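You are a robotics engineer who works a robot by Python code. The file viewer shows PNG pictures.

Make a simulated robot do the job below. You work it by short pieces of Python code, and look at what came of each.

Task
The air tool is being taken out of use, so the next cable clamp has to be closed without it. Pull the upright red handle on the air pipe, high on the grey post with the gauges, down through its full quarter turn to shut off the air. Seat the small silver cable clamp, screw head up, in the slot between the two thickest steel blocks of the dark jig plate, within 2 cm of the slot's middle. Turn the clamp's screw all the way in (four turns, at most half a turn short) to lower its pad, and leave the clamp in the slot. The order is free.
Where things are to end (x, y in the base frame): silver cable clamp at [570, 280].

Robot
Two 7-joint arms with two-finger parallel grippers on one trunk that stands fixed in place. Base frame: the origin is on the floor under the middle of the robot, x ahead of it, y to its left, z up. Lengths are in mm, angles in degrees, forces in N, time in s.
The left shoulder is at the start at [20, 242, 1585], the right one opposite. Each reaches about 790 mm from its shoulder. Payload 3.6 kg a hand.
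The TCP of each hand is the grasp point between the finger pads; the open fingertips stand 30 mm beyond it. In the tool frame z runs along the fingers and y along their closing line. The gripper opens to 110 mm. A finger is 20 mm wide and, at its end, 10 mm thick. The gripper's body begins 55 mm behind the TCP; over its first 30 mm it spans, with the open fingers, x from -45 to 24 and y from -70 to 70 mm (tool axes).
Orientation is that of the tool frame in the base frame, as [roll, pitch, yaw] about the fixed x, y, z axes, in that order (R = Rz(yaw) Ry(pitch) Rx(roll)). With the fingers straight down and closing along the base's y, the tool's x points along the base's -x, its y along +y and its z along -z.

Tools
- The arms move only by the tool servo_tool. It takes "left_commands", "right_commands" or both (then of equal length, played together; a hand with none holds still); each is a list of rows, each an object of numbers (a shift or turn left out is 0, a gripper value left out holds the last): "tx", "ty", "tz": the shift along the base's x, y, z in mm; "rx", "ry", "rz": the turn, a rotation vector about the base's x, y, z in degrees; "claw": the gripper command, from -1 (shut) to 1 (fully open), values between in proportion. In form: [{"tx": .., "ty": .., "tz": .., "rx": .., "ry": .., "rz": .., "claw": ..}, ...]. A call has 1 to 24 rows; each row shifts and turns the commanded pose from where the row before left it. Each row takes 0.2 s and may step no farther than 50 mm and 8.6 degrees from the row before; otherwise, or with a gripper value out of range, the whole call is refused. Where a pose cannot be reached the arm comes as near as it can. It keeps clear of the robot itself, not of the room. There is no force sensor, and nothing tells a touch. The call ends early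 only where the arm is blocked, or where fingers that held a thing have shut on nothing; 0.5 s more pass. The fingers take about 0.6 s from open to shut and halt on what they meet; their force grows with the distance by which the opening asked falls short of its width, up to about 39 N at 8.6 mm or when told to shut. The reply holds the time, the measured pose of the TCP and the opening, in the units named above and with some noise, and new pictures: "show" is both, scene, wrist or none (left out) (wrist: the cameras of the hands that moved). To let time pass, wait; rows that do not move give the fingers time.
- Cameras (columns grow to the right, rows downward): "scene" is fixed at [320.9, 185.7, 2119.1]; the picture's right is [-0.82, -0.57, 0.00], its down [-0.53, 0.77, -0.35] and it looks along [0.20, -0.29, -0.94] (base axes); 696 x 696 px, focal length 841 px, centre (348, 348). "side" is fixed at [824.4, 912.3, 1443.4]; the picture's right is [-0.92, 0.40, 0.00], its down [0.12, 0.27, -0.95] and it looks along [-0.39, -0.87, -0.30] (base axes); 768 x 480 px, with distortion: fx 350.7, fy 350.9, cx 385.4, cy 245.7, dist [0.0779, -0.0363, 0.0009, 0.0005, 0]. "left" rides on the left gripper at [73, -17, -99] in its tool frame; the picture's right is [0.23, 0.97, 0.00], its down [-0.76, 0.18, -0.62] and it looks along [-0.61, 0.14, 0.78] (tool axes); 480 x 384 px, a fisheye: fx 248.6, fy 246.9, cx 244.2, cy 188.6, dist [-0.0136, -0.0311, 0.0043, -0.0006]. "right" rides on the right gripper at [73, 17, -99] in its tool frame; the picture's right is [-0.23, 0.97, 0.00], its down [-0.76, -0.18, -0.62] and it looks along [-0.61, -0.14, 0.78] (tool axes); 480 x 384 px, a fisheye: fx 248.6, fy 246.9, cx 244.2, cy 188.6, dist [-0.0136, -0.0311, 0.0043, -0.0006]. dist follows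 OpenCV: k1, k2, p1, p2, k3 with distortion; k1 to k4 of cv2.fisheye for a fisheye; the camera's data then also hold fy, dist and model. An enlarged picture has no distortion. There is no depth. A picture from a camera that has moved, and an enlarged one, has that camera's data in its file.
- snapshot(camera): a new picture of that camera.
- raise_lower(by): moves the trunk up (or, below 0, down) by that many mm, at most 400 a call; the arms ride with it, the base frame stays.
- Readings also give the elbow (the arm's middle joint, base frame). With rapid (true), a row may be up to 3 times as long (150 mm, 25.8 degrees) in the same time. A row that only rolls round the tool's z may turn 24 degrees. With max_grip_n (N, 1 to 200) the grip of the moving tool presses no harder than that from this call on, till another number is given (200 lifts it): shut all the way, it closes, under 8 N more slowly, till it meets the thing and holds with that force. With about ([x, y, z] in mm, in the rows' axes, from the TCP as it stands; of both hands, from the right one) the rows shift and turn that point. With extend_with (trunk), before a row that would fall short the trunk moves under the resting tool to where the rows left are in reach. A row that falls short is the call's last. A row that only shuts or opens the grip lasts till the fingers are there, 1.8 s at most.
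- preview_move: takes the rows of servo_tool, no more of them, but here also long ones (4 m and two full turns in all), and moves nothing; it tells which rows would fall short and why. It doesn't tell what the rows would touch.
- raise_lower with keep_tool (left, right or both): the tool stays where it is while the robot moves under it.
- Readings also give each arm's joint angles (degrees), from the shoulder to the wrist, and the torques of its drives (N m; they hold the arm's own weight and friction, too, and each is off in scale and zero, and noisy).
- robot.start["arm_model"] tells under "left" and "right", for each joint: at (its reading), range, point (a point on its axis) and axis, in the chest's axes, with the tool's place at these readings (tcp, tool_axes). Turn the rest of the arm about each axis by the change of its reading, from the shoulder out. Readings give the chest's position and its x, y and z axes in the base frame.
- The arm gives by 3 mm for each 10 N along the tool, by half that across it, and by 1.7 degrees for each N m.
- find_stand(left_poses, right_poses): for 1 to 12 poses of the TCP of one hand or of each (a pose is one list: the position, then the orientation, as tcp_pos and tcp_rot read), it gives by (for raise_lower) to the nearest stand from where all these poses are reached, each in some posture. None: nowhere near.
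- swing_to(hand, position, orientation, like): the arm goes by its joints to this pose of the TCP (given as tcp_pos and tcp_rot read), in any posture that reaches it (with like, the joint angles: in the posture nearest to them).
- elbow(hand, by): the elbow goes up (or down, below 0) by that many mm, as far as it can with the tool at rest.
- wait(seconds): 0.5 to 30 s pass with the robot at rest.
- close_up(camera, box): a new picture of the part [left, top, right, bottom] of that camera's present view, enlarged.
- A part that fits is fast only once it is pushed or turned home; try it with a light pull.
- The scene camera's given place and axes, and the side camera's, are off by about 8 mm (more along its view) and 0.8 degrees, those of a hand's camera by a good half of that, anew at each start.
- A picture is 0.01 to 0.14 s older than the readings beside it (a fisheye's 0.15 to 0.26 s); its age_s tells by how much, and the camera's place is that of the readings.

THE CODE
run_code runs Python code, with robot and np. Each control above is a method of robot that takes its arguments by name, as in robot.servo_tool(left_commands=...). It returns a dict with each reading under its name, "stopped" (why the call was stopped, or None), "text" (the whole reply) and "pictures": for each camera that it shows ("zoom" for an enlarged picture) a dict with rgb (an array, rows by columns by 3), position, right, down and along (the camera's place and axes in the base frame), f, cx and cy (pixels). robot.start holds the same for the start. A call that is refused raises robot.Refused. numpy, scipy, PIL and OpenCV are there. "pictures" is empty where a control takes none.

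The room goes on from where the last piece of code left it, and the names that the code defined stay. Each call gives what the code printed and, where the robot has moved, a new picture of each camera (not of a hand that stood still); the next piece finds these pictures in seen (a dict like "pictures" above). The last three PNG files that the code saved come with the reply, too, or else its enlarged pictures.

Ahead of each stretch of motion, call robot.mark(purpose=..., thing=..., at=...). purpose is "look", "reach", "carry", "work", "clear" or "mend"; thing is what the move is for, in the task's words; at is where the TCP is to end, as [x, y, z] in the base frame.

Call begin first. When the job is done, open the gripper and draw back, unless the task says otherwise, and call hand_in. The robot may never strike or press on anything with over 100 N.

Request:
begin()

```text
The code runs in /workdir/runs/start0.
clock: 0.0
left_tcp_pos: [318.8, 142.9, 1587.8]
left_tcp_rot: [-179.9, -0.1, -179.9]
left_grip_width: 110.0
left_joint angles: [116.5, 39.0, -82.2, 116.1, -105.5, 127.4, -143.5]
left_joint torques: [11.66, -0.87, 5.57, -3.02, 0.07, -0.04, -0.02]
left_elbow: [252.6, 414.4, 1704.5]
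right_tcp_pos: [337.7, -86.4, 1549.3]
right_tcp_rot: [180.0, 0.0, 179.9]
right_grip_width: 109.9
right_joint angles: [121.7, 29.0, -96.4, 111.9, -95.2, 107.5, -133.3]
right_joint torques: [11.6, -0.08, 4.95, -2.26, 0.01, 0.01, -0.07]
right_elbow: [264.9, -366.7, 1731.7]
trunk travel left (down, up): [-698.0, 65.0]
chest position: [-0.1, -0.3, 1585.3]
chest axes: [[1.0, 0.0, -0.0015], [0.0, 1.0, 0.0], [0.0015, 0.0, 1.0]]
at 0 s; pictures: scene, right, left, side
```

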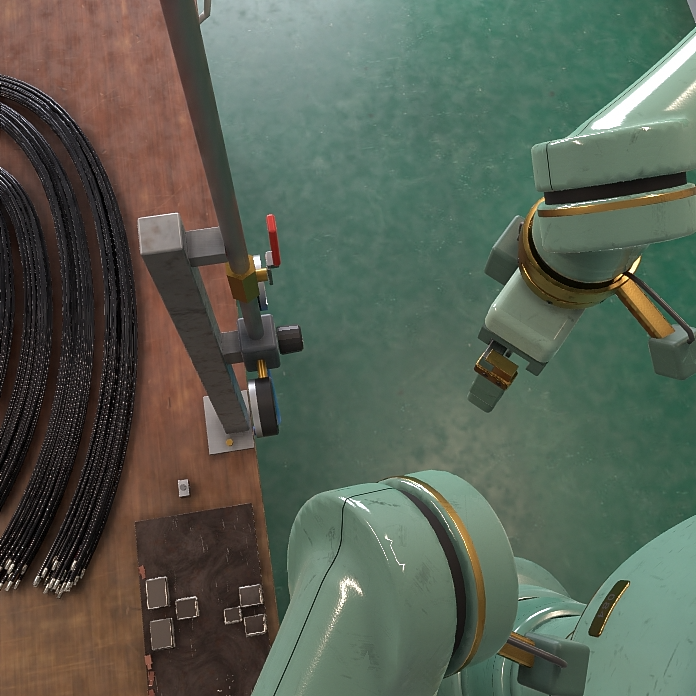

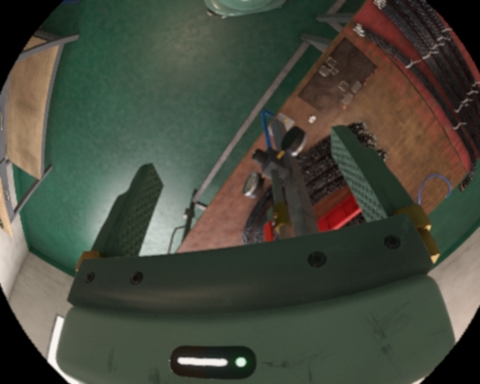

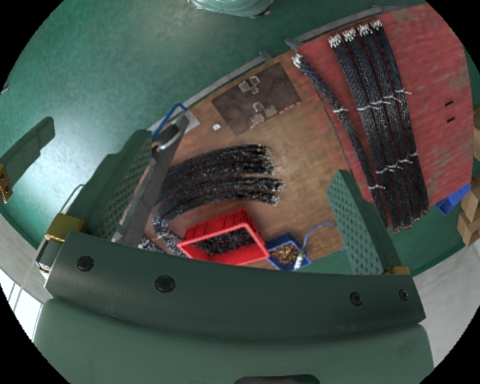

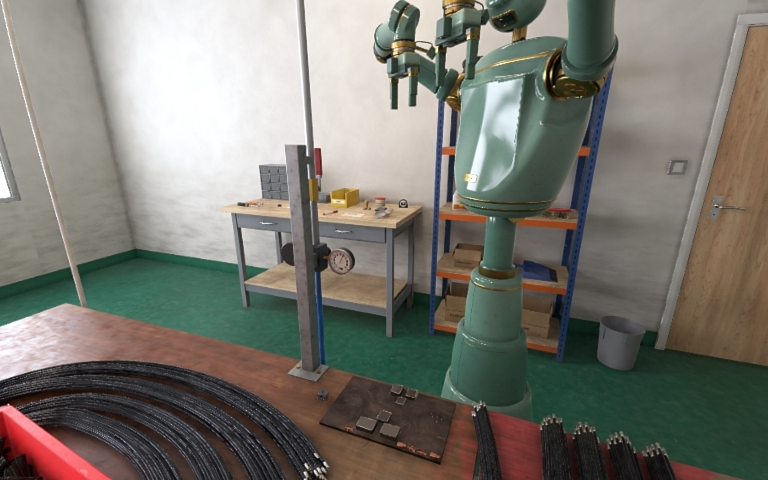

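```python
import json
print(robot.start.keys())
for k,v in robot.start.items():
    if k not in('pictures','text'): print(k,v)
for c,p in robot.start['pictures'].items():
    print(c,{k:v for k,v in p.items() if k!='rgb'})
z1=robot.close_up(camera='scene',box=[200,190,330,320])['pictures']['zoom']
z2=robot.close_up(camera='side',box=[275,130,355,210])['pictures']['zoom']
z3=robot.close_up(camera='scene',box=[120,460,290,680])['pictures']['zoom']
print({k:v for k,v in z1.items() if k!='rgb'},z1['rgb'].shape)
```

```text
dict_keys(['stopped', 'text', 'clock', 'left_tcp_pos', 'left_tcp_rot', 'left_grip_width', 'left_joint angles', 'left_joint torques', 'left_elbow', 'right_tcp_pos', 'right_tcp_rot', 'right_grip_width', 'right_joint angles', 'right_joint torques', 'right_elbow', 'trunk travel left (down, up)', 'chest position', 'chest axes', 'pictures', 'arm_model'])
stopped None
clock 0.0
left_tcp_pos [318.8, 142.9, 1587.8]
left_tcp_rot [-179.9, -0.1, -179.9]
left_grip_width 110.0
left_joint angles [116.5, 39.0, -82.2, 116.1, -105.5, 127.4, -143.5]
left_joint torques [11.66, -0.87, 5.57, -3.02, 0.07, -0.04, -0.02]
left_elbow [252.6, 414.4, 1704.5]
right_tcp_pos [337.7, -86.4, 1549.3]
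right_tcp_rot [180.0, 0.0, 179.9]
right_grip_width 109.9
right_joint angles [121.7, 29.0, -96.4, 111.9, -95.2, 107.5, -133.3]
right_joint torques [11.6, -0.08, 4.95, -2.26, 0.01, 0.01, -0.07]
right_elbow [264.9, -366.7, 1731.7]
trunk travel left (down, up) [-698.0, 65.0]
chest position [-0.1, -0.3, 1585.3]
chest axes [[1.0, 0.0, -0.0015], [0.0, 1.0, 0.0], [0.0015, 0.0, 1.0]]
arm_model {'left': {'at': [116.48, 39.03, -82.18, 116.1, -105.49, 127.37, -143.51], 'range': [[-66.0, 170.0], [-23.0, 147.0], [-147.0, 147.0], [2.0, 144.0], [-164.0, 164.0], [-164.0, 164.0], [-172.0, 172.0]], 'point': [[19.4, 173.6, 0.3], [19.4, 241.7, 0.3], [84.5, 300.6, 32.7], [250.8, 415.7, 120.1], [288.4, 333.1, 153.3], [316.1, 143.5, 193.8], [316.1, 143.4, 138.8]], 'axis': [[0.0, -1.0, 0.0], [-0.4462, 0.0, 0.8949], [-0.6952, -0.6297, -0.3466], [0.5187, -0.1056, -0.8484], [-0.141, 0.9682, -0.2068], [0.5132, 0.698, 0.4994], [-0.0009, 0.0017, 1.0]], 'slides': [False, False, False, False, False, False, False], 'tcp': [316.2, 143.1, 3.8], 'tool_axes': [[-1.0, -0.0019, -0.0009], [-0.0019, 1.0, -0.0017], [0.0009, -0.0017, -1.0]]}, 'right': {'at': [121.74, 29.04, -96.39, 111.94, -95.24, 107.46, -133.33], 'range': [[-66.0, 170.0], [-23.0, 147.0], [-147.0, 147.0], [2.0, 144.0], [-164.0, 164.0], [-164.0, 164.0], [-172.0, 172.0]], 'point': [[19.4, -173.7, 0.3], [19.4, -241.8, 0.3], [89.0, -287.2, 43.3], [265.0, -367.9, 148.5], [304.7, -280.6, 160.4], [335.5, -87.2, 155.7], [335.5, -87.2, 100.7]], 'axis': [[0.0, -1.0, 0.0], [0.5264, 0.0, -0.8502], [0.7433, -0.4855, 0.4602], [-0.4772, 0.0972, 0.8734], [0.1571, 0.9873, -0.0241], [-0.6293, 0.5945, -0.5006], [0.0014, 0.0009, -1.0]], 'slides': [False, False, False, False, False, False, False], 'tcp': [335.7, -87.1, -34.3], 'tool_axes': [[-1.0, -0.0002, -0.0014],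 [-0.0002, 1.0, 0.0009], [0.0014, 0.0009, -1.0]]}}
scene {'position': array([ 320.9,  185.7, 2119.1]), 'right': array([-0.8208, -0.5712,  0.    ]), 'down': array([-0.5342,  0.7678, -0.3538]), 'along': array([ 0.2021, -0.2904, -0.9353]), 'f': 841.0, 'cx': 348.0, 'cy': 348.0, 'age_s': 0.102}
right {'position': array([ 263.9,  -70.2, 1647. ]), 'right': array([2.274e-01, 9.738e-01, 4.000e-04]), 'down': array([ 0.7626, -0.1783,  0.6218]), 'along': array([ 0.6056, -0.1411, -0.7832]), 'f': 248.6, 'cx': 244.2, 'cy': 188.6, 'fy': 246.9, 'dist': array([-0.0136, -0.0311,  0.0043, -0.0006]), 'model': 'fisheye', 'age_s': 0.225}
left {'position': array([ 243.5,  126.8, 1687. ]), 'right': array([-0.2302,  0.9731, -0.0023]), 'down': array([0.7616, 0.1816, 0.622 ]), 'along': array([ 0.6057,  0.1415, -0.783 ]), 'f': 248.6, 'cx': 244.2, 'cy': 188.6, 'fy': 246.9, 'dist': array([-0.0136, -0.0311,  0.0043, -0.0006]), 'model': 'fisheye', 'age_s': 0.159}
side {'position': array([ 824.4,  912.3, 1443.4]), 'right': array([-0.915 ,  0.4035,  0.    ]), 'down': array([ 0.1206,  0.2736, -0.9543]), 'along': array([-0.385 , -0.8731, -0.299 ]), 'f': 350.7, 'cx': 385.4, 'cy': 245.7, 'fy': 350.9, 'dist': array([ 0.0779, -0.0363,  0.0009,  0.0005,  0.    ]), 'model': 'radial', 'age_s': 0.06}
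{'position': array([ 320.9,  185.7, 2119.1]), 'right': array([-0.8208, -0.5712,  0.    ]), 'down': array([-0.5342,  0.7678, -0.3538]), 'along': array([ 0.2021, -0.2904, -0.9353]), 'f': 4502.6, 'cx': 792.4, 'cy': 845.9, 'age_s': 0.102} (696, 696, 3)
at 0 s; pictures: 002_zoom.png, 003_zoom.png, 004_zoom.png
```

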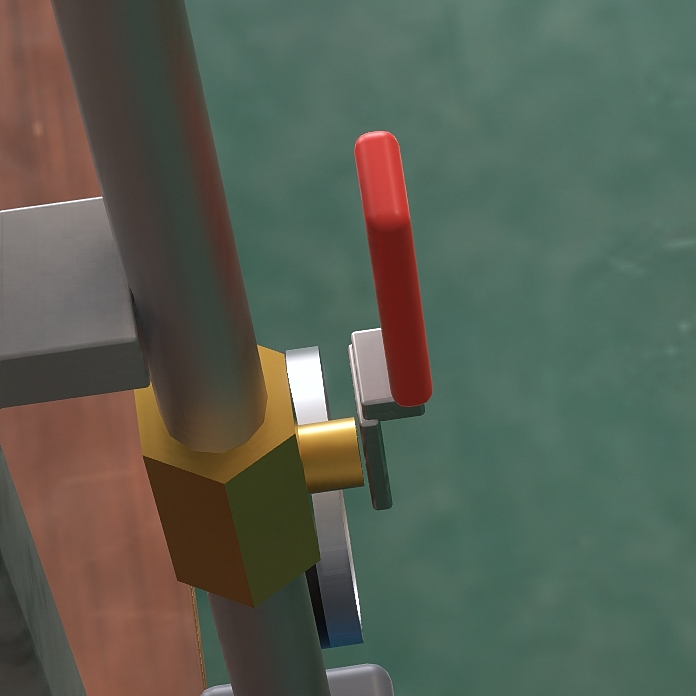

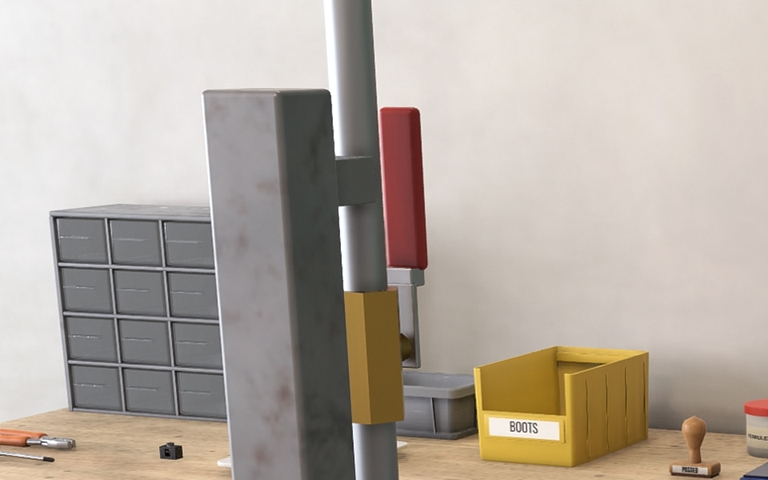

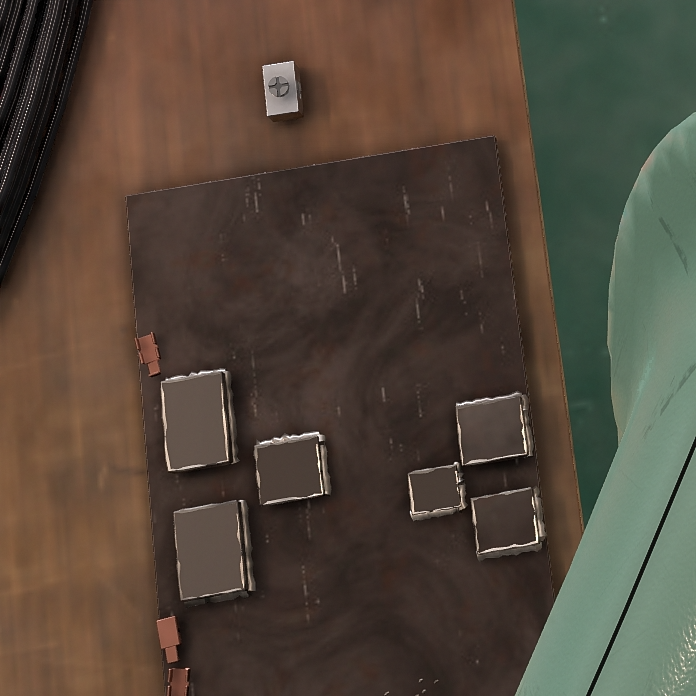

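```python
z4=robot.close_up(camera='scene',box=[163,468,203,508])['pictures']['zoom']
z5=robot.close_up(camera='side',box=[302,382,342,407])['pictures']['zoom']
z6=robot.close_up(camera='side',box=[345,375,441,445])['pictures']['zoom']
```

```text
at 0 s; pictures: 005_zoom.png, 006_zoom.png, 007_zoom.png
```

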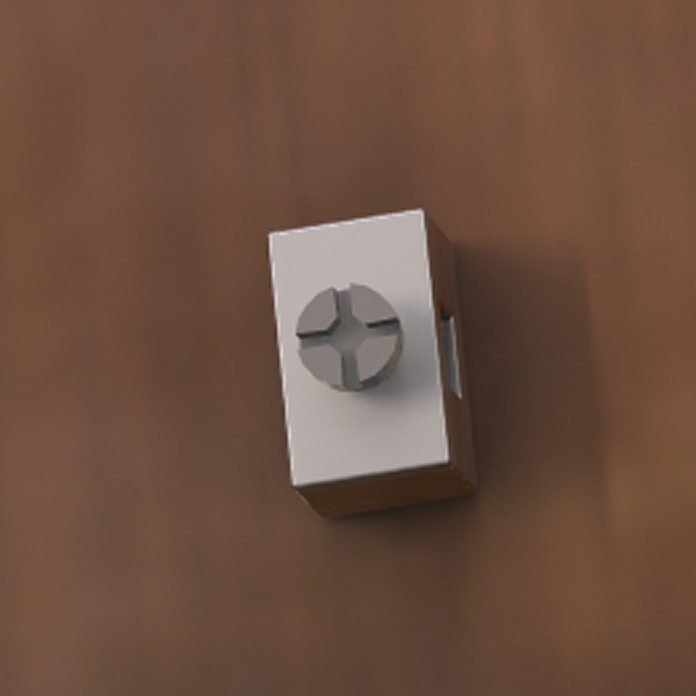

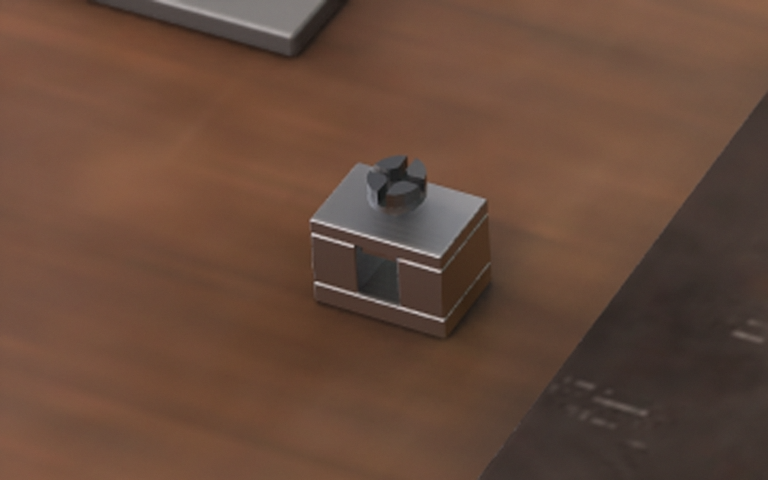

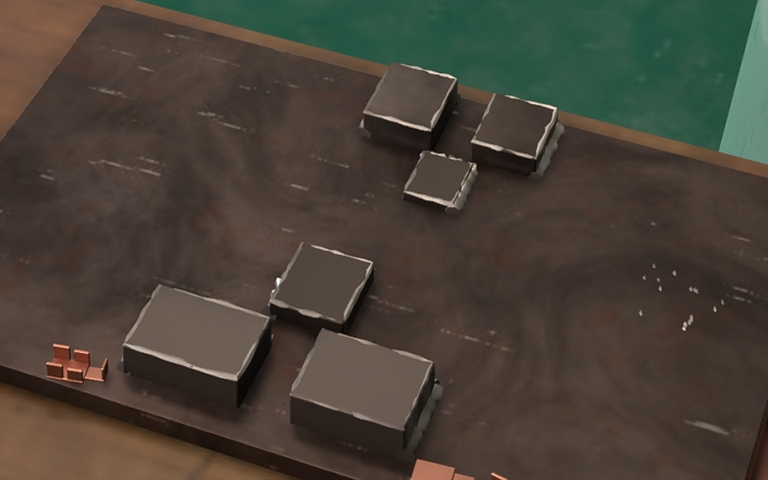

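```python
import cv2
from PIL import Image
from scipy.spatial.transform import Rotation as Rot
def ray(p,u,v):
    fx=p['f'];fy=p.get('fy',fx)
    K=np.array([[fx,0,p['cx']],[0,fy,p['cy']],[0,0,1.]])
    pt=np.array([[[u,v]]],float)
    m=p.get('model')
    if m=='fisheye': x,y=cv2.fisheye.undistortPoints(pt,K,np.array(p['dist'],float))[0,0]
    elif m=='radial': x,y=cv2.undistortPoints(pt,K,np.array(p['dist'],float))[0,0]
    else: x,y=(u-p['cx'])/fx,(v-p['cy'])/fy
    d=np.array(p['right'])*x+np.array(p['down'])*y+np.array(p['along'])
    return np.array(p['position'],float),d/np.linalg.norm(d)
def proj(p,X):
    X=np.atleast_2d(X)-p['position']
    c=np.stack([X@p['right'],X@p['down'],X@p['along']],1)
    fx=p['f'];fy=p.get('fy',fx)
    K=np.array([[fx,0,p['cx']],[0,fy,p['cy']],[0,0,1.]])
    m=p.get('model')
    if m=='fisheye': return cv2.fisheye.projectPoints(c[:,None,:],np.zeros(3),np.zeros(3),K,np.array(p['dist'],float))[0][:,0]
    return cv2.projectPoints(c,np.zeros(3),np.zeros(3),K,np.array(p['dist'],float) if m=='radial' else None)[0][:,0]
def tri(*obs):
    A=np.zeros((3,3));b=np.zeros(3);rs=[ray(*o) for o in obs]
    for o,d in rs:
        M=np.eye(3)-np.outer(d,d);A+=M;b+=M@o
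    X=np.linalg.solve(A,b)
    return X.round(1),[round(float(np.linalg.norm(np.cross(X-o,d))),1) for o,d in rs]
def onz(p,u,v,z):
    o,d=ray(p,u,v);return o+d*(z-o[2])/d[2]
np.set_printoptions(suppress=True,precision=2,linewidth=160)
S0=robot.start['pictures']
print('clamp corners')
for a,b in [((269,233),(311,219)),((423,209),(359,164)),((449,462),(488,200)),((293,486),(442,258)),((349,335),(397,176))]:
    print(tri((z4,*a),(z5,*b)))
print('bottom',tri((z4,325,518),(z5,446,338)),tri((z4,477,492),(z5,491,283)))
print('blocks')
for a,b in [((161,379),(123,344)),((222,371),(160,286)),((230,462),(270,317)),((168,471),(236,378)),((174,510),(290,393)),((239,501),(322,331)),((246,590),(435,364)),((181,599),(405,428))]:
    print(tri((z3,*a),(z6,*b)))
print('handle top',tri((z1,382,178),(z2,400,108)),'bottom',tri((z1,408,370),(z2,407,268)),'hub',tri((z1,364,450),(z2,408,347)))
z7=robot.close_up(camera='left',box=[150,50,350,290])['pictures']['zoom']
z8=robot.close_up(camera='right',box=[230,100,330,250])['pictures']['zoom']
z9=robot.close_up(camera='side',box=[260,220,380,320])['pictures']['zoom']
```

```text
clamp corners
(array([686.3, 119.7, 794.9]), [14.1, 14.1])
(array([675.4, 109.1, 794.4]), [14.1, 14.1])
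(array([657.7, 127.4, 794.9]), [13.9, 13.9])
(array([668.6, 138.1, 795.1]), [14.1, 14.1])
(array([671.9, 123.4, 801.5]), [13.8, 13.8])
bottom (array([668.6, 138.1, 778.9]), [13.9, 13.9]) (array([658. , 127.4, 778.1]), [13.9, 13.9])
blocks
(array([630.1, 266.8, 800.3]), [14.0, 14.0])
(array([609.2, 247.1, 799.2]), [13.5, 13.5])
(array([580.2, 277.2, 800.8]), [12.6, 12.6])
(array([601. , 297.3, 801.8]), [13.1, 13.1])
(array([587.4, 309.6, 801.5]), [13.4, 13.4])
(array([566. , 288.7, 799.5]), [12.5, 12.5])
(array([538.3, 317.8, 800.8]), [12.4, 12.4])
(array([559.7, 338.3, 802.5]), [13.1, 13.1])
handle top (array([ 595.6,  -92.1, 1413.3]), [9.6, 9.6]) bottom (array([ 596.5,  -90.6, 1340.3]), [9.2, 9.2]) hub (array([ 602.8,  -82.5, 1305.8]), [12.1, 12.1])
at 0 s; pictures: 008_zoom.png, 009_zoom.png, 010_zoom.png
```

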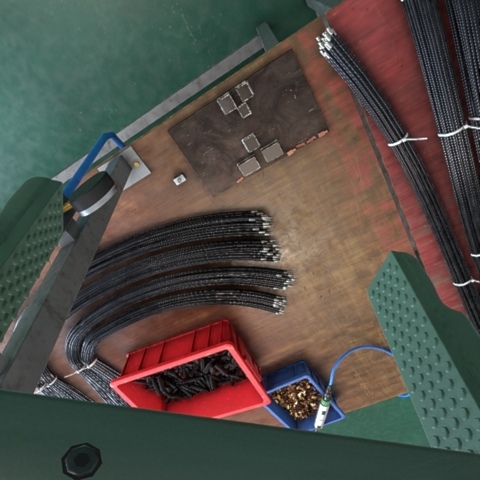

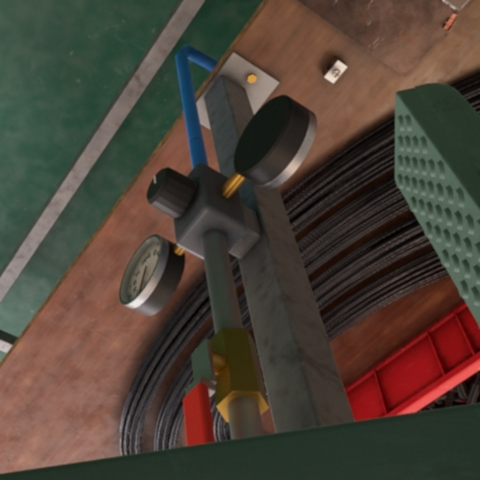

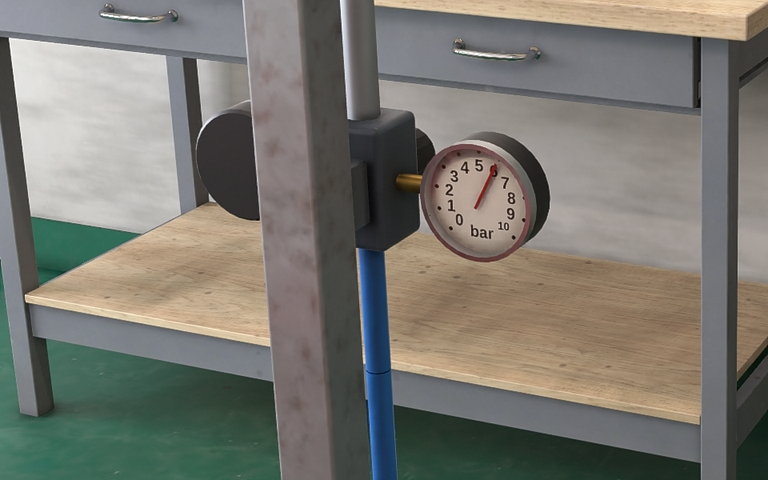

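```python
za=robot.close_up(camera='left',box=[205,55,305,140])['pictures']['zoom']
zb=robot.close_up(camera='right',box=[290,35,385,130])['pictures']['zoom']
zc=robot.close_up(camera='side',box=[280,355,465,470])['pictures']['zoom']
def save(p,name,s=2):
    im=Image.fromarray(p['rgb'] if isinstance(p,dict) else p); im.resize((int(im.width*s),int(im.height*s)),Image.BICUBIC).save(name)
save(za,'a.png');save(zb,'b.png');save(zc,'c.png')
print(za['rgb'].shape,zb['rgb'].shape,zc['rgb'].shape)
```

```text
(480, 480, 3) (480, 480, 3) (480, 768, 3)
at 0 s; pictures: a.png, b.png, c.png
```

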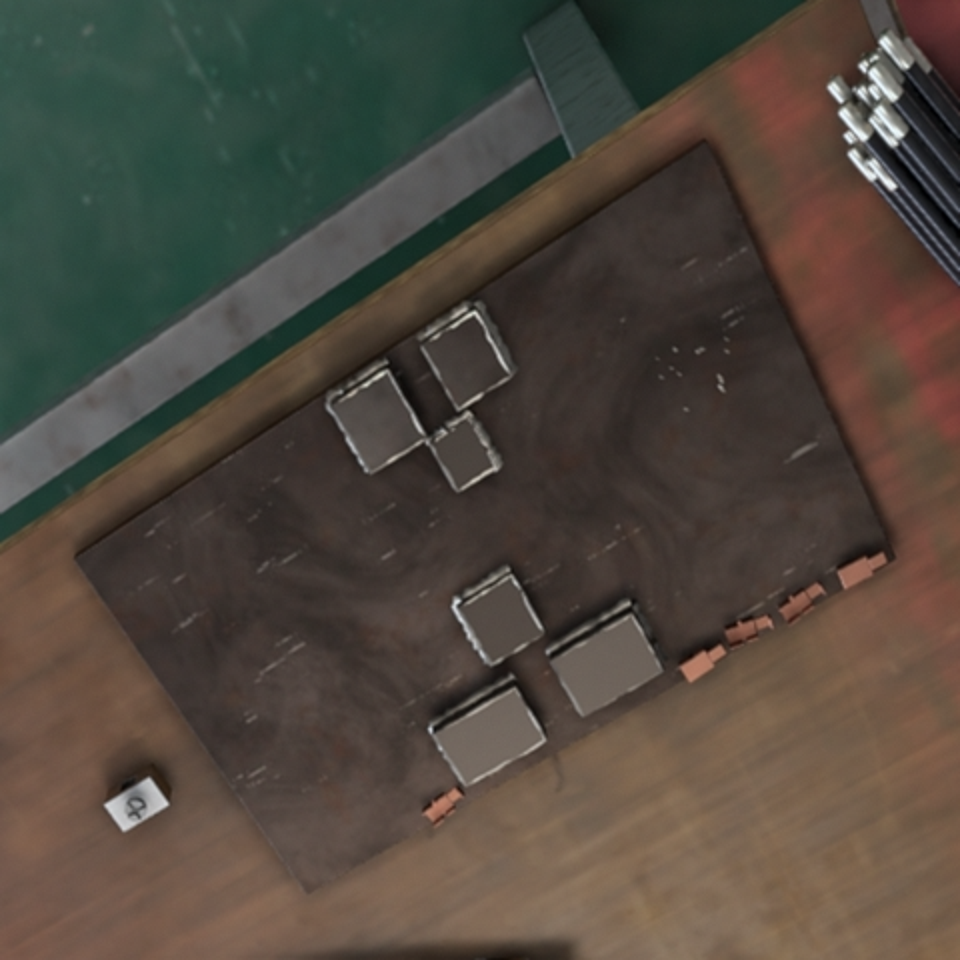

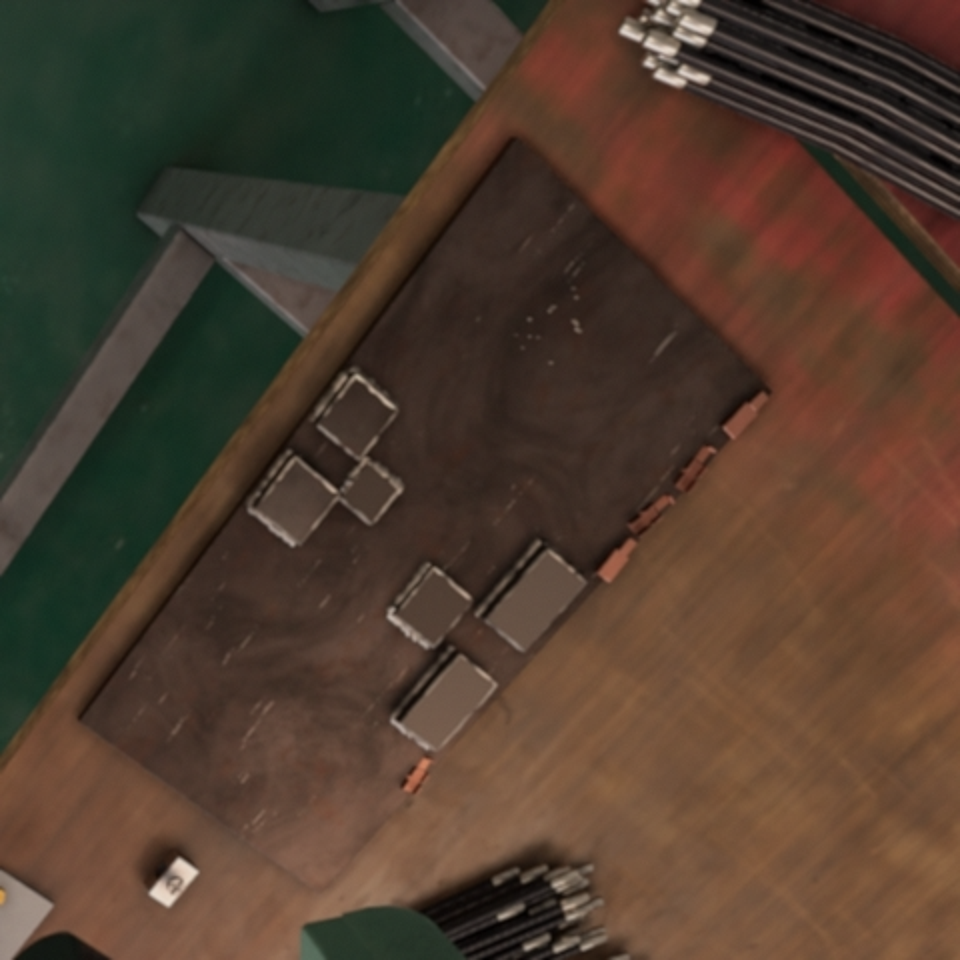

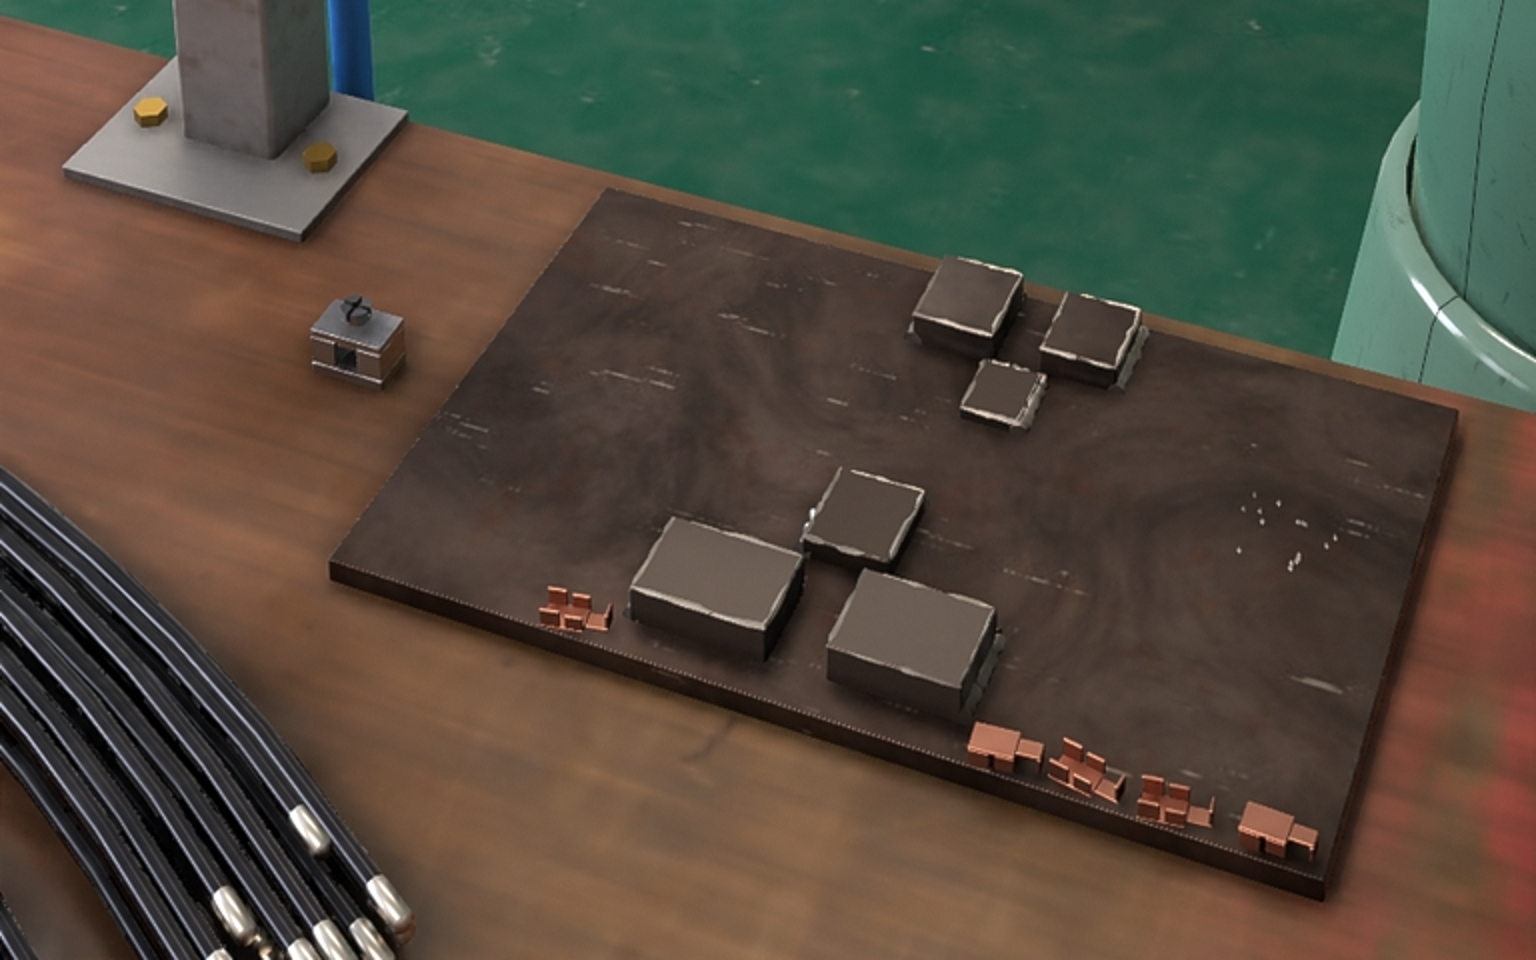

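```python
zd=robot.close_up(camera='scene',box=[440,300,570,430])['pictures']['zoom']
ze=robot.close_up(camera='side',box=[370,35,500,120])['pictures']['zoom']
zf=robot.close_up(camera='scene',box=[120,190,340,470])['pictures']['zoom']
def Rm(rpy): return Rot.from_euler('xyz',rpy,degrees=True).as_matrix()
def tips(r,h):
    R=Rm(r[h+'_tcp_rot']);P=np.array(r[h+'_tcp_pos']);w=r[h+'_grip_width']/2
    return np.array([P+R@[x,s*y,30] for s in(-1,1) for x in(-10,10) for y in (w,w+10)])
def overlay(p,X,name,s=2):
    im=cv2.resize(p['rgb'],None,fx=s,fy=s,interpolation=cv2.INTER_CUBIC)
    for i,q in enumerate(proj(p,X)):
        if np.abs(q).max()>5000: continue
        q=tuple(int(round(t*s)) for t in q);cv2.circle(im,q,3,(255,0,255),-1);cv2.putText(im,str(i),q,0,.5,(255,255,0))
    Image.fromarray(im).save(name)
T=np.vstack([tips(robot.start,'right'),tips(robot.start,'left')])
overlay(zd,T,'a.png');overlay(ze,T,'b.png');save(zf,'c.png');print(T)
```

```text
[[ 347.6  -141.37 1519.3 ]
 [ 347.59 -151.37 1519.3 ]
 [ 327.6  -141.33 1519.3 ]
 [ 327.59 -151.33 1519.3 ]
 [ 347.8   -31.47 1519.3 ]
 [ 347.81  -21.47 1519.3 ]
 [ 327.8   -31.43 1519.3 ]
 [ 327.81  -21.43 1519.3 ]
 [ 328.84   87.87 1557.88]
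 [ 328.86   77.87 1557.9 ]
 [ 308.84   87.83 1557.91]
 [ 308.86   77.83 1557.93]
 [ 328.65  197.86 1557.69]
 [ 328.63  207.86 1557.67]
 [ 308.65  197.83 1557.72]
 [ 308.63  207.83 1557.7 ]]
at 0 s; pictures: a.png, b.png, c.png
```

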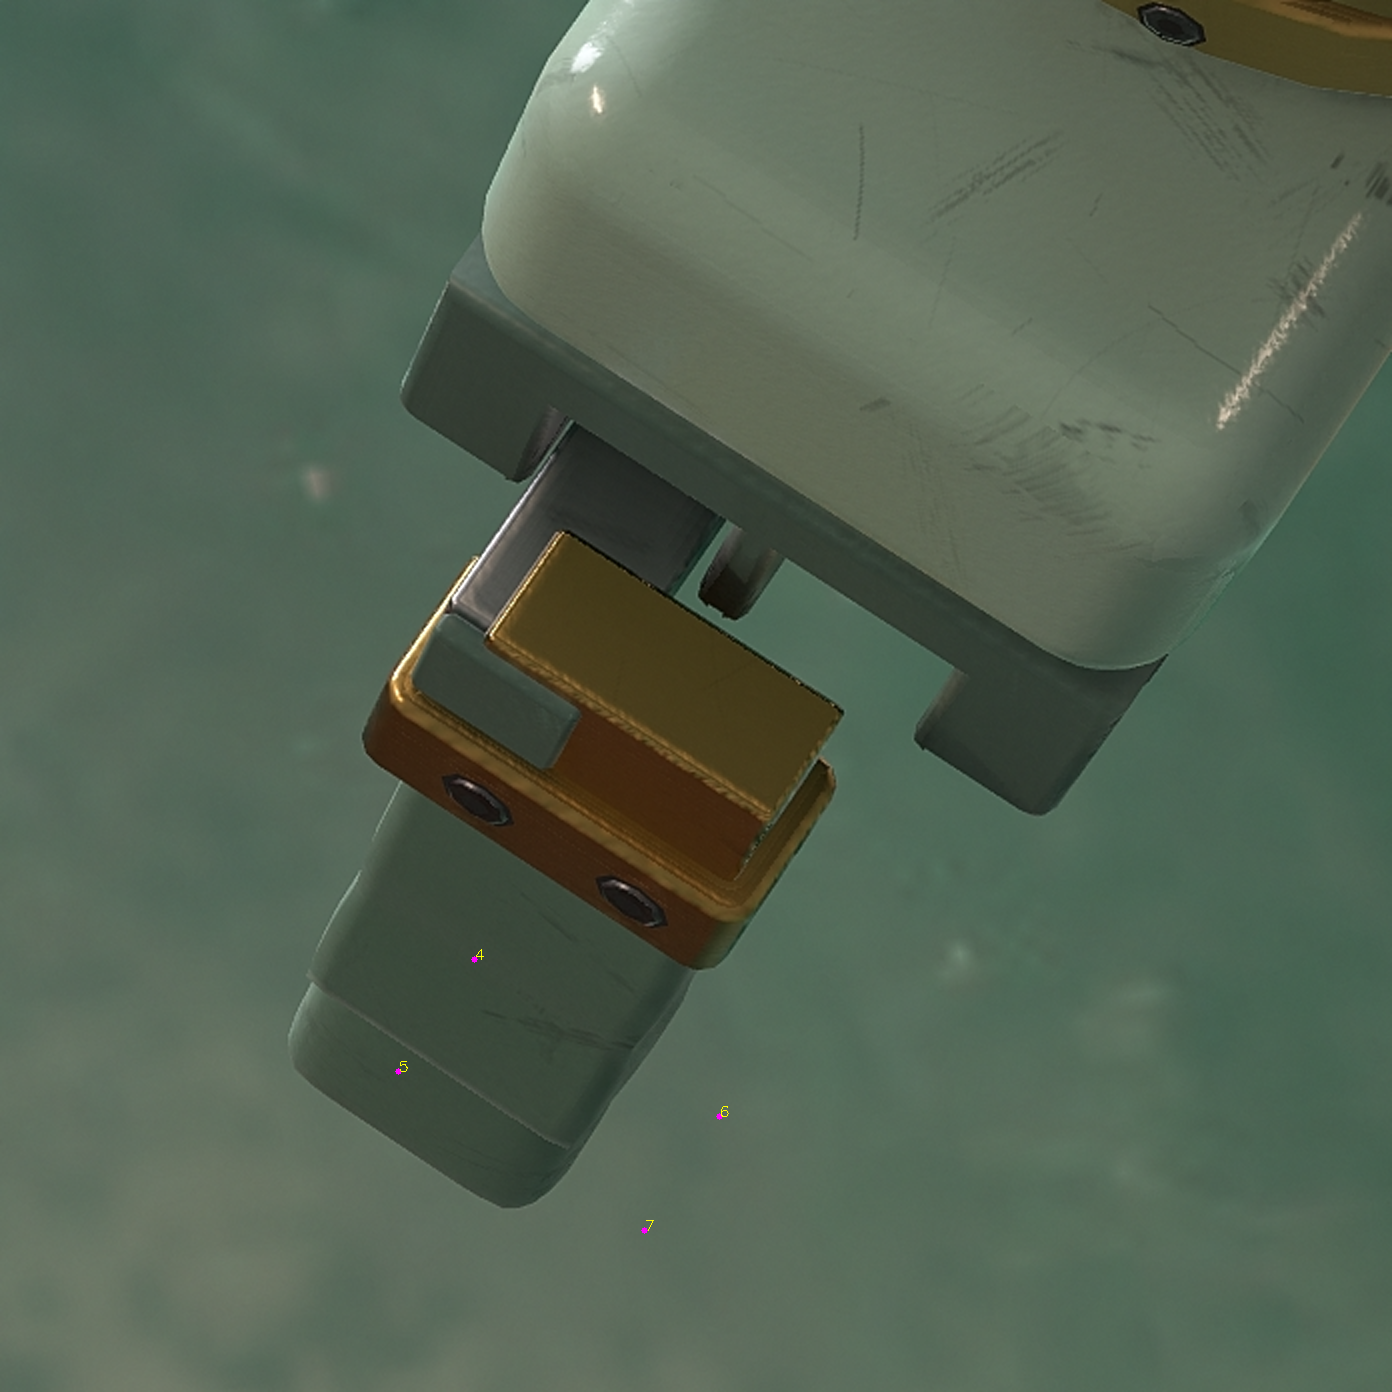

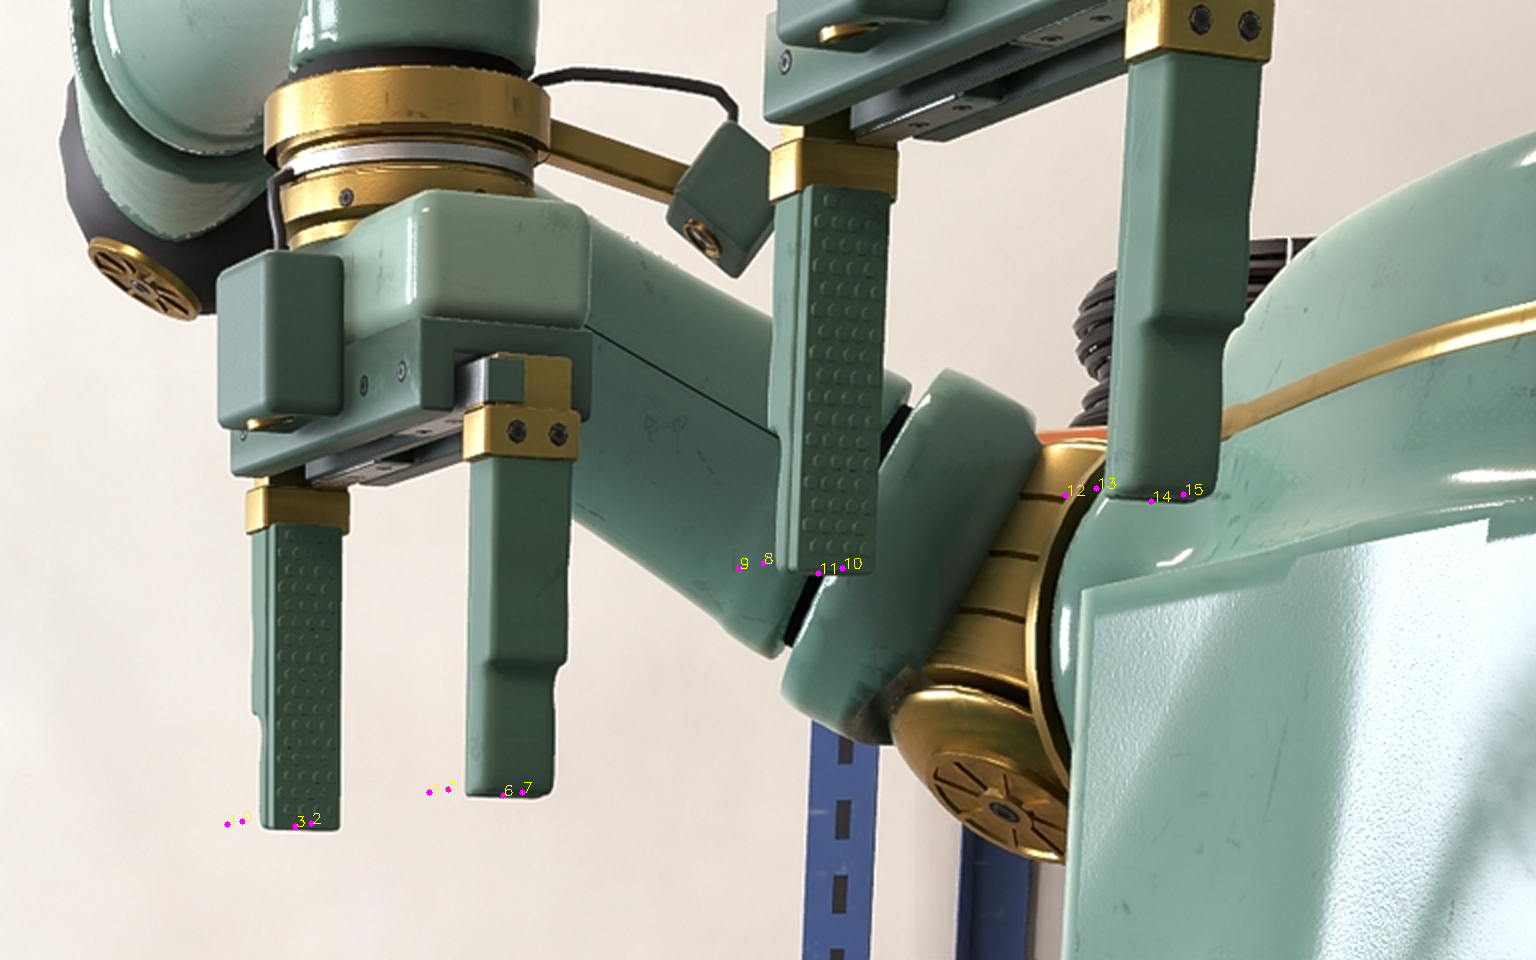

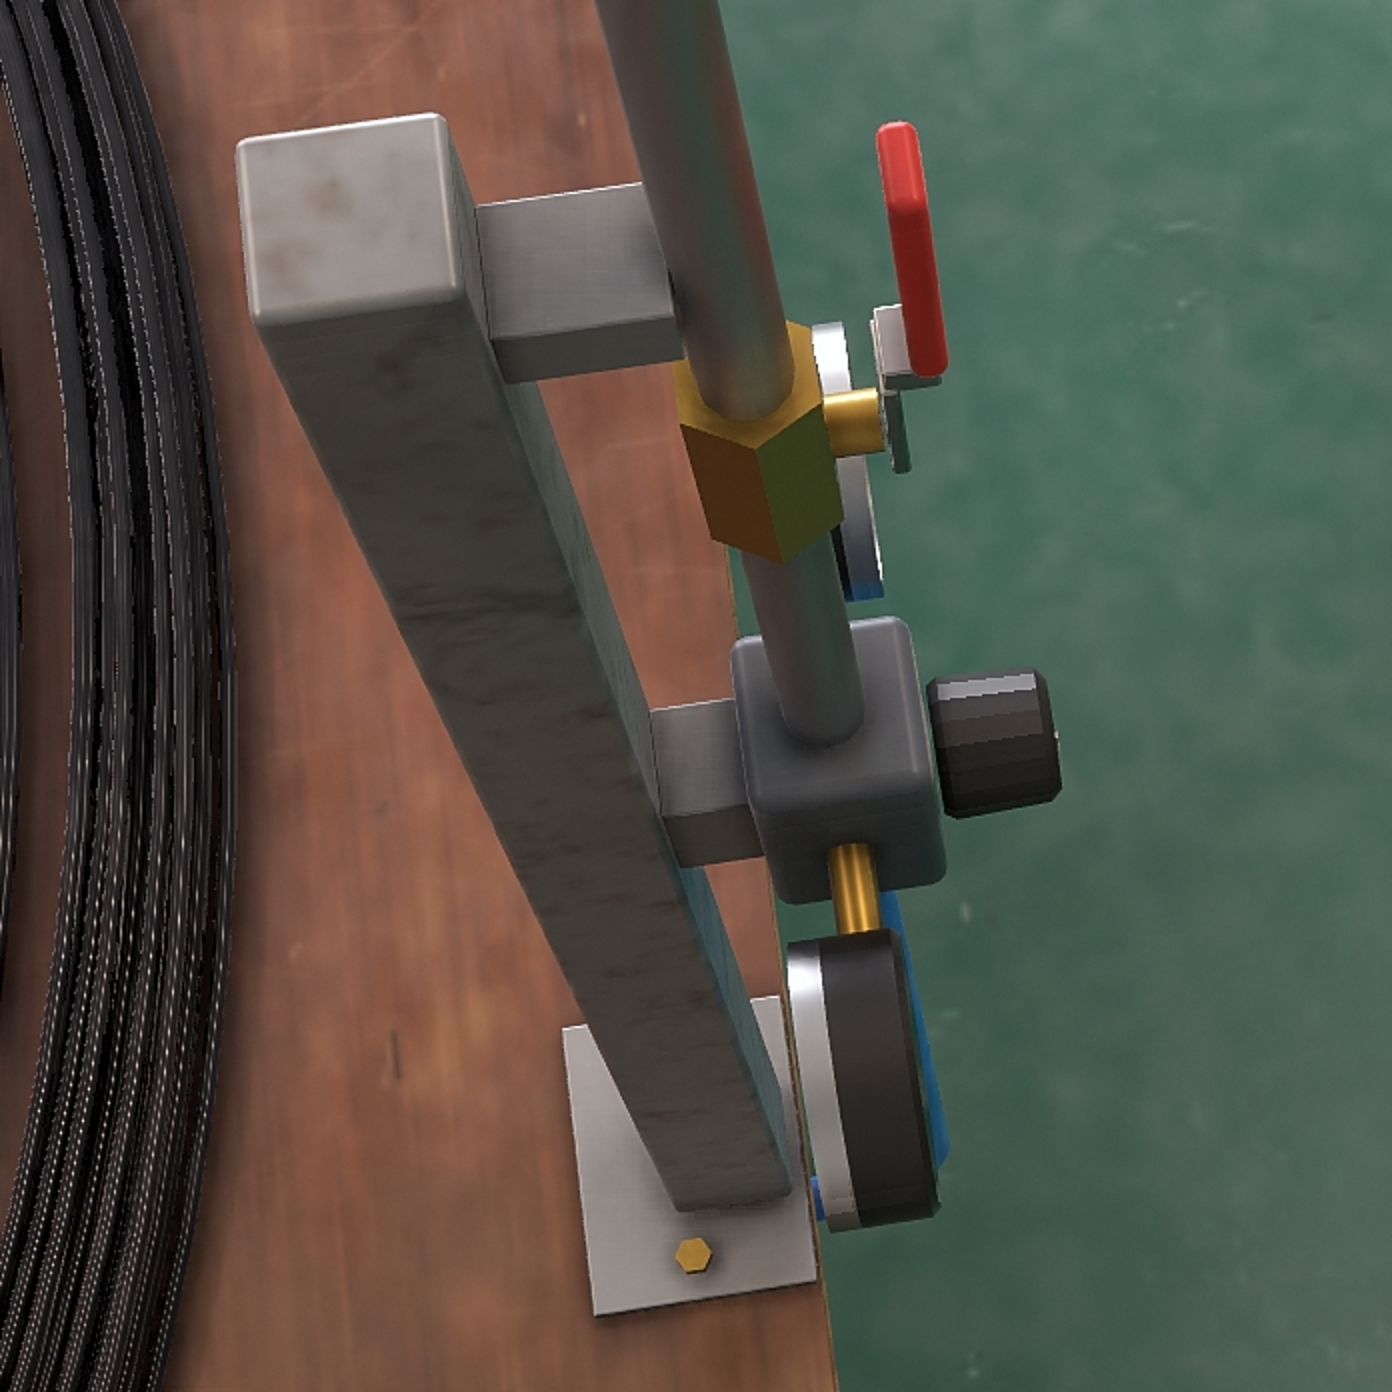

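```python
from scipy.optimize import least_squares
st=robot.start
def tag(p,cam,r=None):
    p['cam']=cam; p['Rt']=Rm(r[cam+'_tcp_rot']) if cam in('left','right') else np.eye(3); return p
for p in (z1,z3,z4,zd,zf,S0['scene']):tag(p,'scene')
for p in (z2,z5,z6,z9,zc,ze,S0['side']):tag(p,'side')
for p in (z7,za,S0['left']):tag(p,'left',st)
for p in (z8,zb,S0['right']):tag(p,'right',st)
CAL={c:np.zeros(6) for c in('scene','side','left','right')}
def cor(p,cal=None):
    c=(cal or CAL)[p['cam']];Rt=p['Rt'];Q=Rt@Rot.from_rotvec(np.radians(c[3:])).as_matrix()@Rt.T
    q=dict(p);q['position']=p['position']+Rt@c[:3]
    for k in('right','down','along'):q[k]=Q@p[k]
    return q
h=lambda p,u,v:(p,u/2,v/2)
OBS={
'screw':[(z4,349,335),(z5,397,175),h(za,135,808),h(zb,175,884)],
'c0':[(z4,269,233),(z5,311,219),h(za,123,833),h(zb,168,908)],
'c1':[(z4,423,209),(z5,359,164),h(za,104,805),h(zb,149,893)],
'c2':[(z4,449,462),(z5,488,200),h(za,150,776),h(zb,179,856)],
'c3':[(z4,293,486),(z5,442,258),h(za,169,803),h(zb,199,870)],
'A0':[(z3,161,379),(z6,123,344),h(za,467,787),h(zb,432,751)],
'A3':[(z3,168,471),(z6,236,378),h(za,546,738),h(zb,496,686)],
'A2':[(z3,230,462),(z6,270,317),h(za,513,686),h(zb,458,653)],
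'B0':[(z3,174,510),(z6,290,393),h(za,583,716),h(zb,524,652)],
'B1':[(z3,239,501),(z6,322,331),h(za,550,662),h(zb,485,620)],
'B3':[(z3,181,599),(z6,405,428),h(za,664,668),h(zb,587,582)],
'P0':[(z3,126,196),h(zc,330,562),h(za,307,893),h(zb,317,889)],
'P1':[(z3,495,137),h(zc,607,189),h(za,76,558),h(zb,81,718)],
'P2':[h(zc,1457,409),h(za,705,142),h(zb,516,139)],
'P3':[h(zc,1324,881),h(za,893,557),h(zb,770,393)],
'F0':[h(zf,595,1314),h(zc,302,234),h(zb,53,905),(z8,279,82)],
'F1':[h(zf,815,1280),h(zc,408,111),(z8,233,52)],
'bolt':[h(zf,693,1254),h(zc,320,152),(z8,252,79)],
'hex':[(z1,226,484),(z2,364,293),(z8,269,408)],
'hexb':[(z1,254,607),(z2,371,424),(z8,246,330)],
'htop':[(z1,382,178),(z2,400,109)],
'post0':[h(zf,253,323),(z2,275,90)],
'post1':[h(zf,461,297),(z2,330,91)],
'post2':[h(zf,237,142),(z2,203,91)],
}
KNOWN=[(T[[5,7]].mean(0),h(zd,404,1138)),(T[0:4].mean(0),h(ze,301,829)),(T[4:8].mean(0),h(ze,510,795)),(T[8:12].mean(0),h(ze,825,573)),(T[12:16].mean(0),h(ze,1163,497))]
def BA(OBS,KNOWN,verbose=True):
    cams=list(CAL);names=list(OBS)
    X0=np.concatenate([np.concatenate([CAL[c] for c in cams])]+[tri(*[(cor(p),u,v) for p,u,v in OBS[n]])[0] for n in names])
    pre=lambda o:(o[0],)+ray(*o)
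    O={n:[pre(o) for o in OBS[n]] for n in names};Kn=[(X,pre(o)) for X,o in KNOWN]
    def f(x,show=False):
        cal={c:x[6*i:6*i+6] for i,c in enumerate(cams)};Rc={c:Rot.from_rotvec(np.radians(cal[c][3:])).as_matrix() for c in cams};r=[]
        def e(X,o):
            p,P,d=o;Rt=p['Rt'];P=P+Rt@cal[p['cam']][:3];d=Rt@Rc[p['cam']]@Rt.T@d
            return np.cross(X-P,d),np.linalg.norm(X-P)
        for c in cams:
            s=(7,.6) if c in('scene','side') else (3,.35)
            r+=list(cal[c][:3]/s[0])+list(cal[c][3:]/s[1])
        for i,n in enumerate(names):
            X=x[24+3*i:27+3*i];es=[e(X,o) for o in O[n]]
            for a,D in es:r+=list(a/(.25+D*.0005))
            if show:print(n,X,[round(float(np.linalg.norm(a)),1) for a,D in es])
        for X,o in Kn:
            a,D=e(X,o);r+=list(a/1.2)
            if show:print('k',np.linalg.norm(a).round(1))
        return np.array(r)
    s=least_squares(f,X0,loss='soft_l1')
    for i,c in enumerate(cams):CAL[c]=s.x[6*i:6*i+6]
    if verbose:f(s.x,True);print(CAL)
    return {n:s.x[24+3*i:27+3*i] for i,n in enumerate(names)}
PT=BA(OBS,KNOWN)
r=robot.snapshot(camera='left');print(r.keys(),r['pictures']['left']['position'],r['text'])
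for p in(z7,za):print(p['position'],p['along'],p['f'])
```

```text
screw [664.19 110.09 784.59] [0.6, 0.7, 0.2, 0.6]
c0 [679.67 106.72 778.87] [0.6, 0.5, 0.5, 0.4]
c1 [668.44  96.13 778.39] [0.2, 0.2, 0.4, 0.2]
c2 [650.09 114.26 778.28] [0.1, 0.2, 0.2, 0.2]
c3 [661.04 125.07 778.35] [0.2, 0.1, 0.4, 0.4]
A0 [620.82 253.94 780.76] [0.7, 0.2, 1.6, 1.2]
A3 [591.12 284.01 781.77] [0.4, 0.1, 0.9, 0.8]
A2 [570.31 263.36 781.18] [1.0, 0.1, 0.5, 0.3]
B0 [577.05 296.94 781.74] [0.6, 0.0, 0.4, 0.2]
B1 [556.29 275.92 781.  ] [1.4, 0.1, 0.5, 0.0]
B3 [548.39 325.42 781.89] [0.6, 0.1, 0.7, 0.4]
P0 [695.22 196.26 767.9 ] [0.6, 0.3, 0.5, 1.7]
P1 [563.89  66.82 768.47] [0.4, 0.7, 0.1, 0.9]
P2 [352.62 279.12 769.17] [0.2, 0.3, 0.4]
P3 [483.25 409.26 768.83] [0.3, 0.3, 0.3]
F0 [668.39  42.66 765.57] [0.2, 0.4, 0.7, 0.3]
F1 [616.48  -8.92 765.71] [0.6, 0.1, 0.3]
bolt [653.47   9.07 771.62] [0.4, 0.2, 0.2]
hex [ 623.97  -58.61 1331.04] [12.6, 0.8, 0.5]
hexb [ 614.7   -62.61 1266.02] [2.6, 10.2, 0.2]
htop [ 595.44  -97.23 1409.92] [0.6, 1.1]
post0 [ 668.66    3.03 1420.88] [0.2, 0.2]
post1 [ 641.3   -23.71 1419.8 ] [0.2, 0.2]
post2 [ 694.48  -23.9  1420.66] [0.8, 1.0]
k 0.3
k 0.2
k 0.5
k 0.1
k 0.3
{'scene': array([ 3.16, -0.07, -3.19, -0.42,  1.13,  0.51]), 'side': array([ 6.52, -0.19, -1.62, -0.17, -0.02,  0.12]), 'left': array([-1.97, -0.73,  5.4 ,  0.03, -0.  ,  0.17]), 'right': array([ 3.61, -3.11,  0.42, -0.41, -0.2 , -0.28])}
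dict_keys(['stopped', 'text', 'taken', 'pictures']) [ 243.5  126.8 1687. ] taken
[ 243.5  126.8 1687. ] [ 0.61  0.14 -0.78] 412.7
[ 243.5  126.8 1687. ] [ 0.61  0.14 -0.78] 1044.6
at 0 s; pictures: none, as the robot has not moved
```

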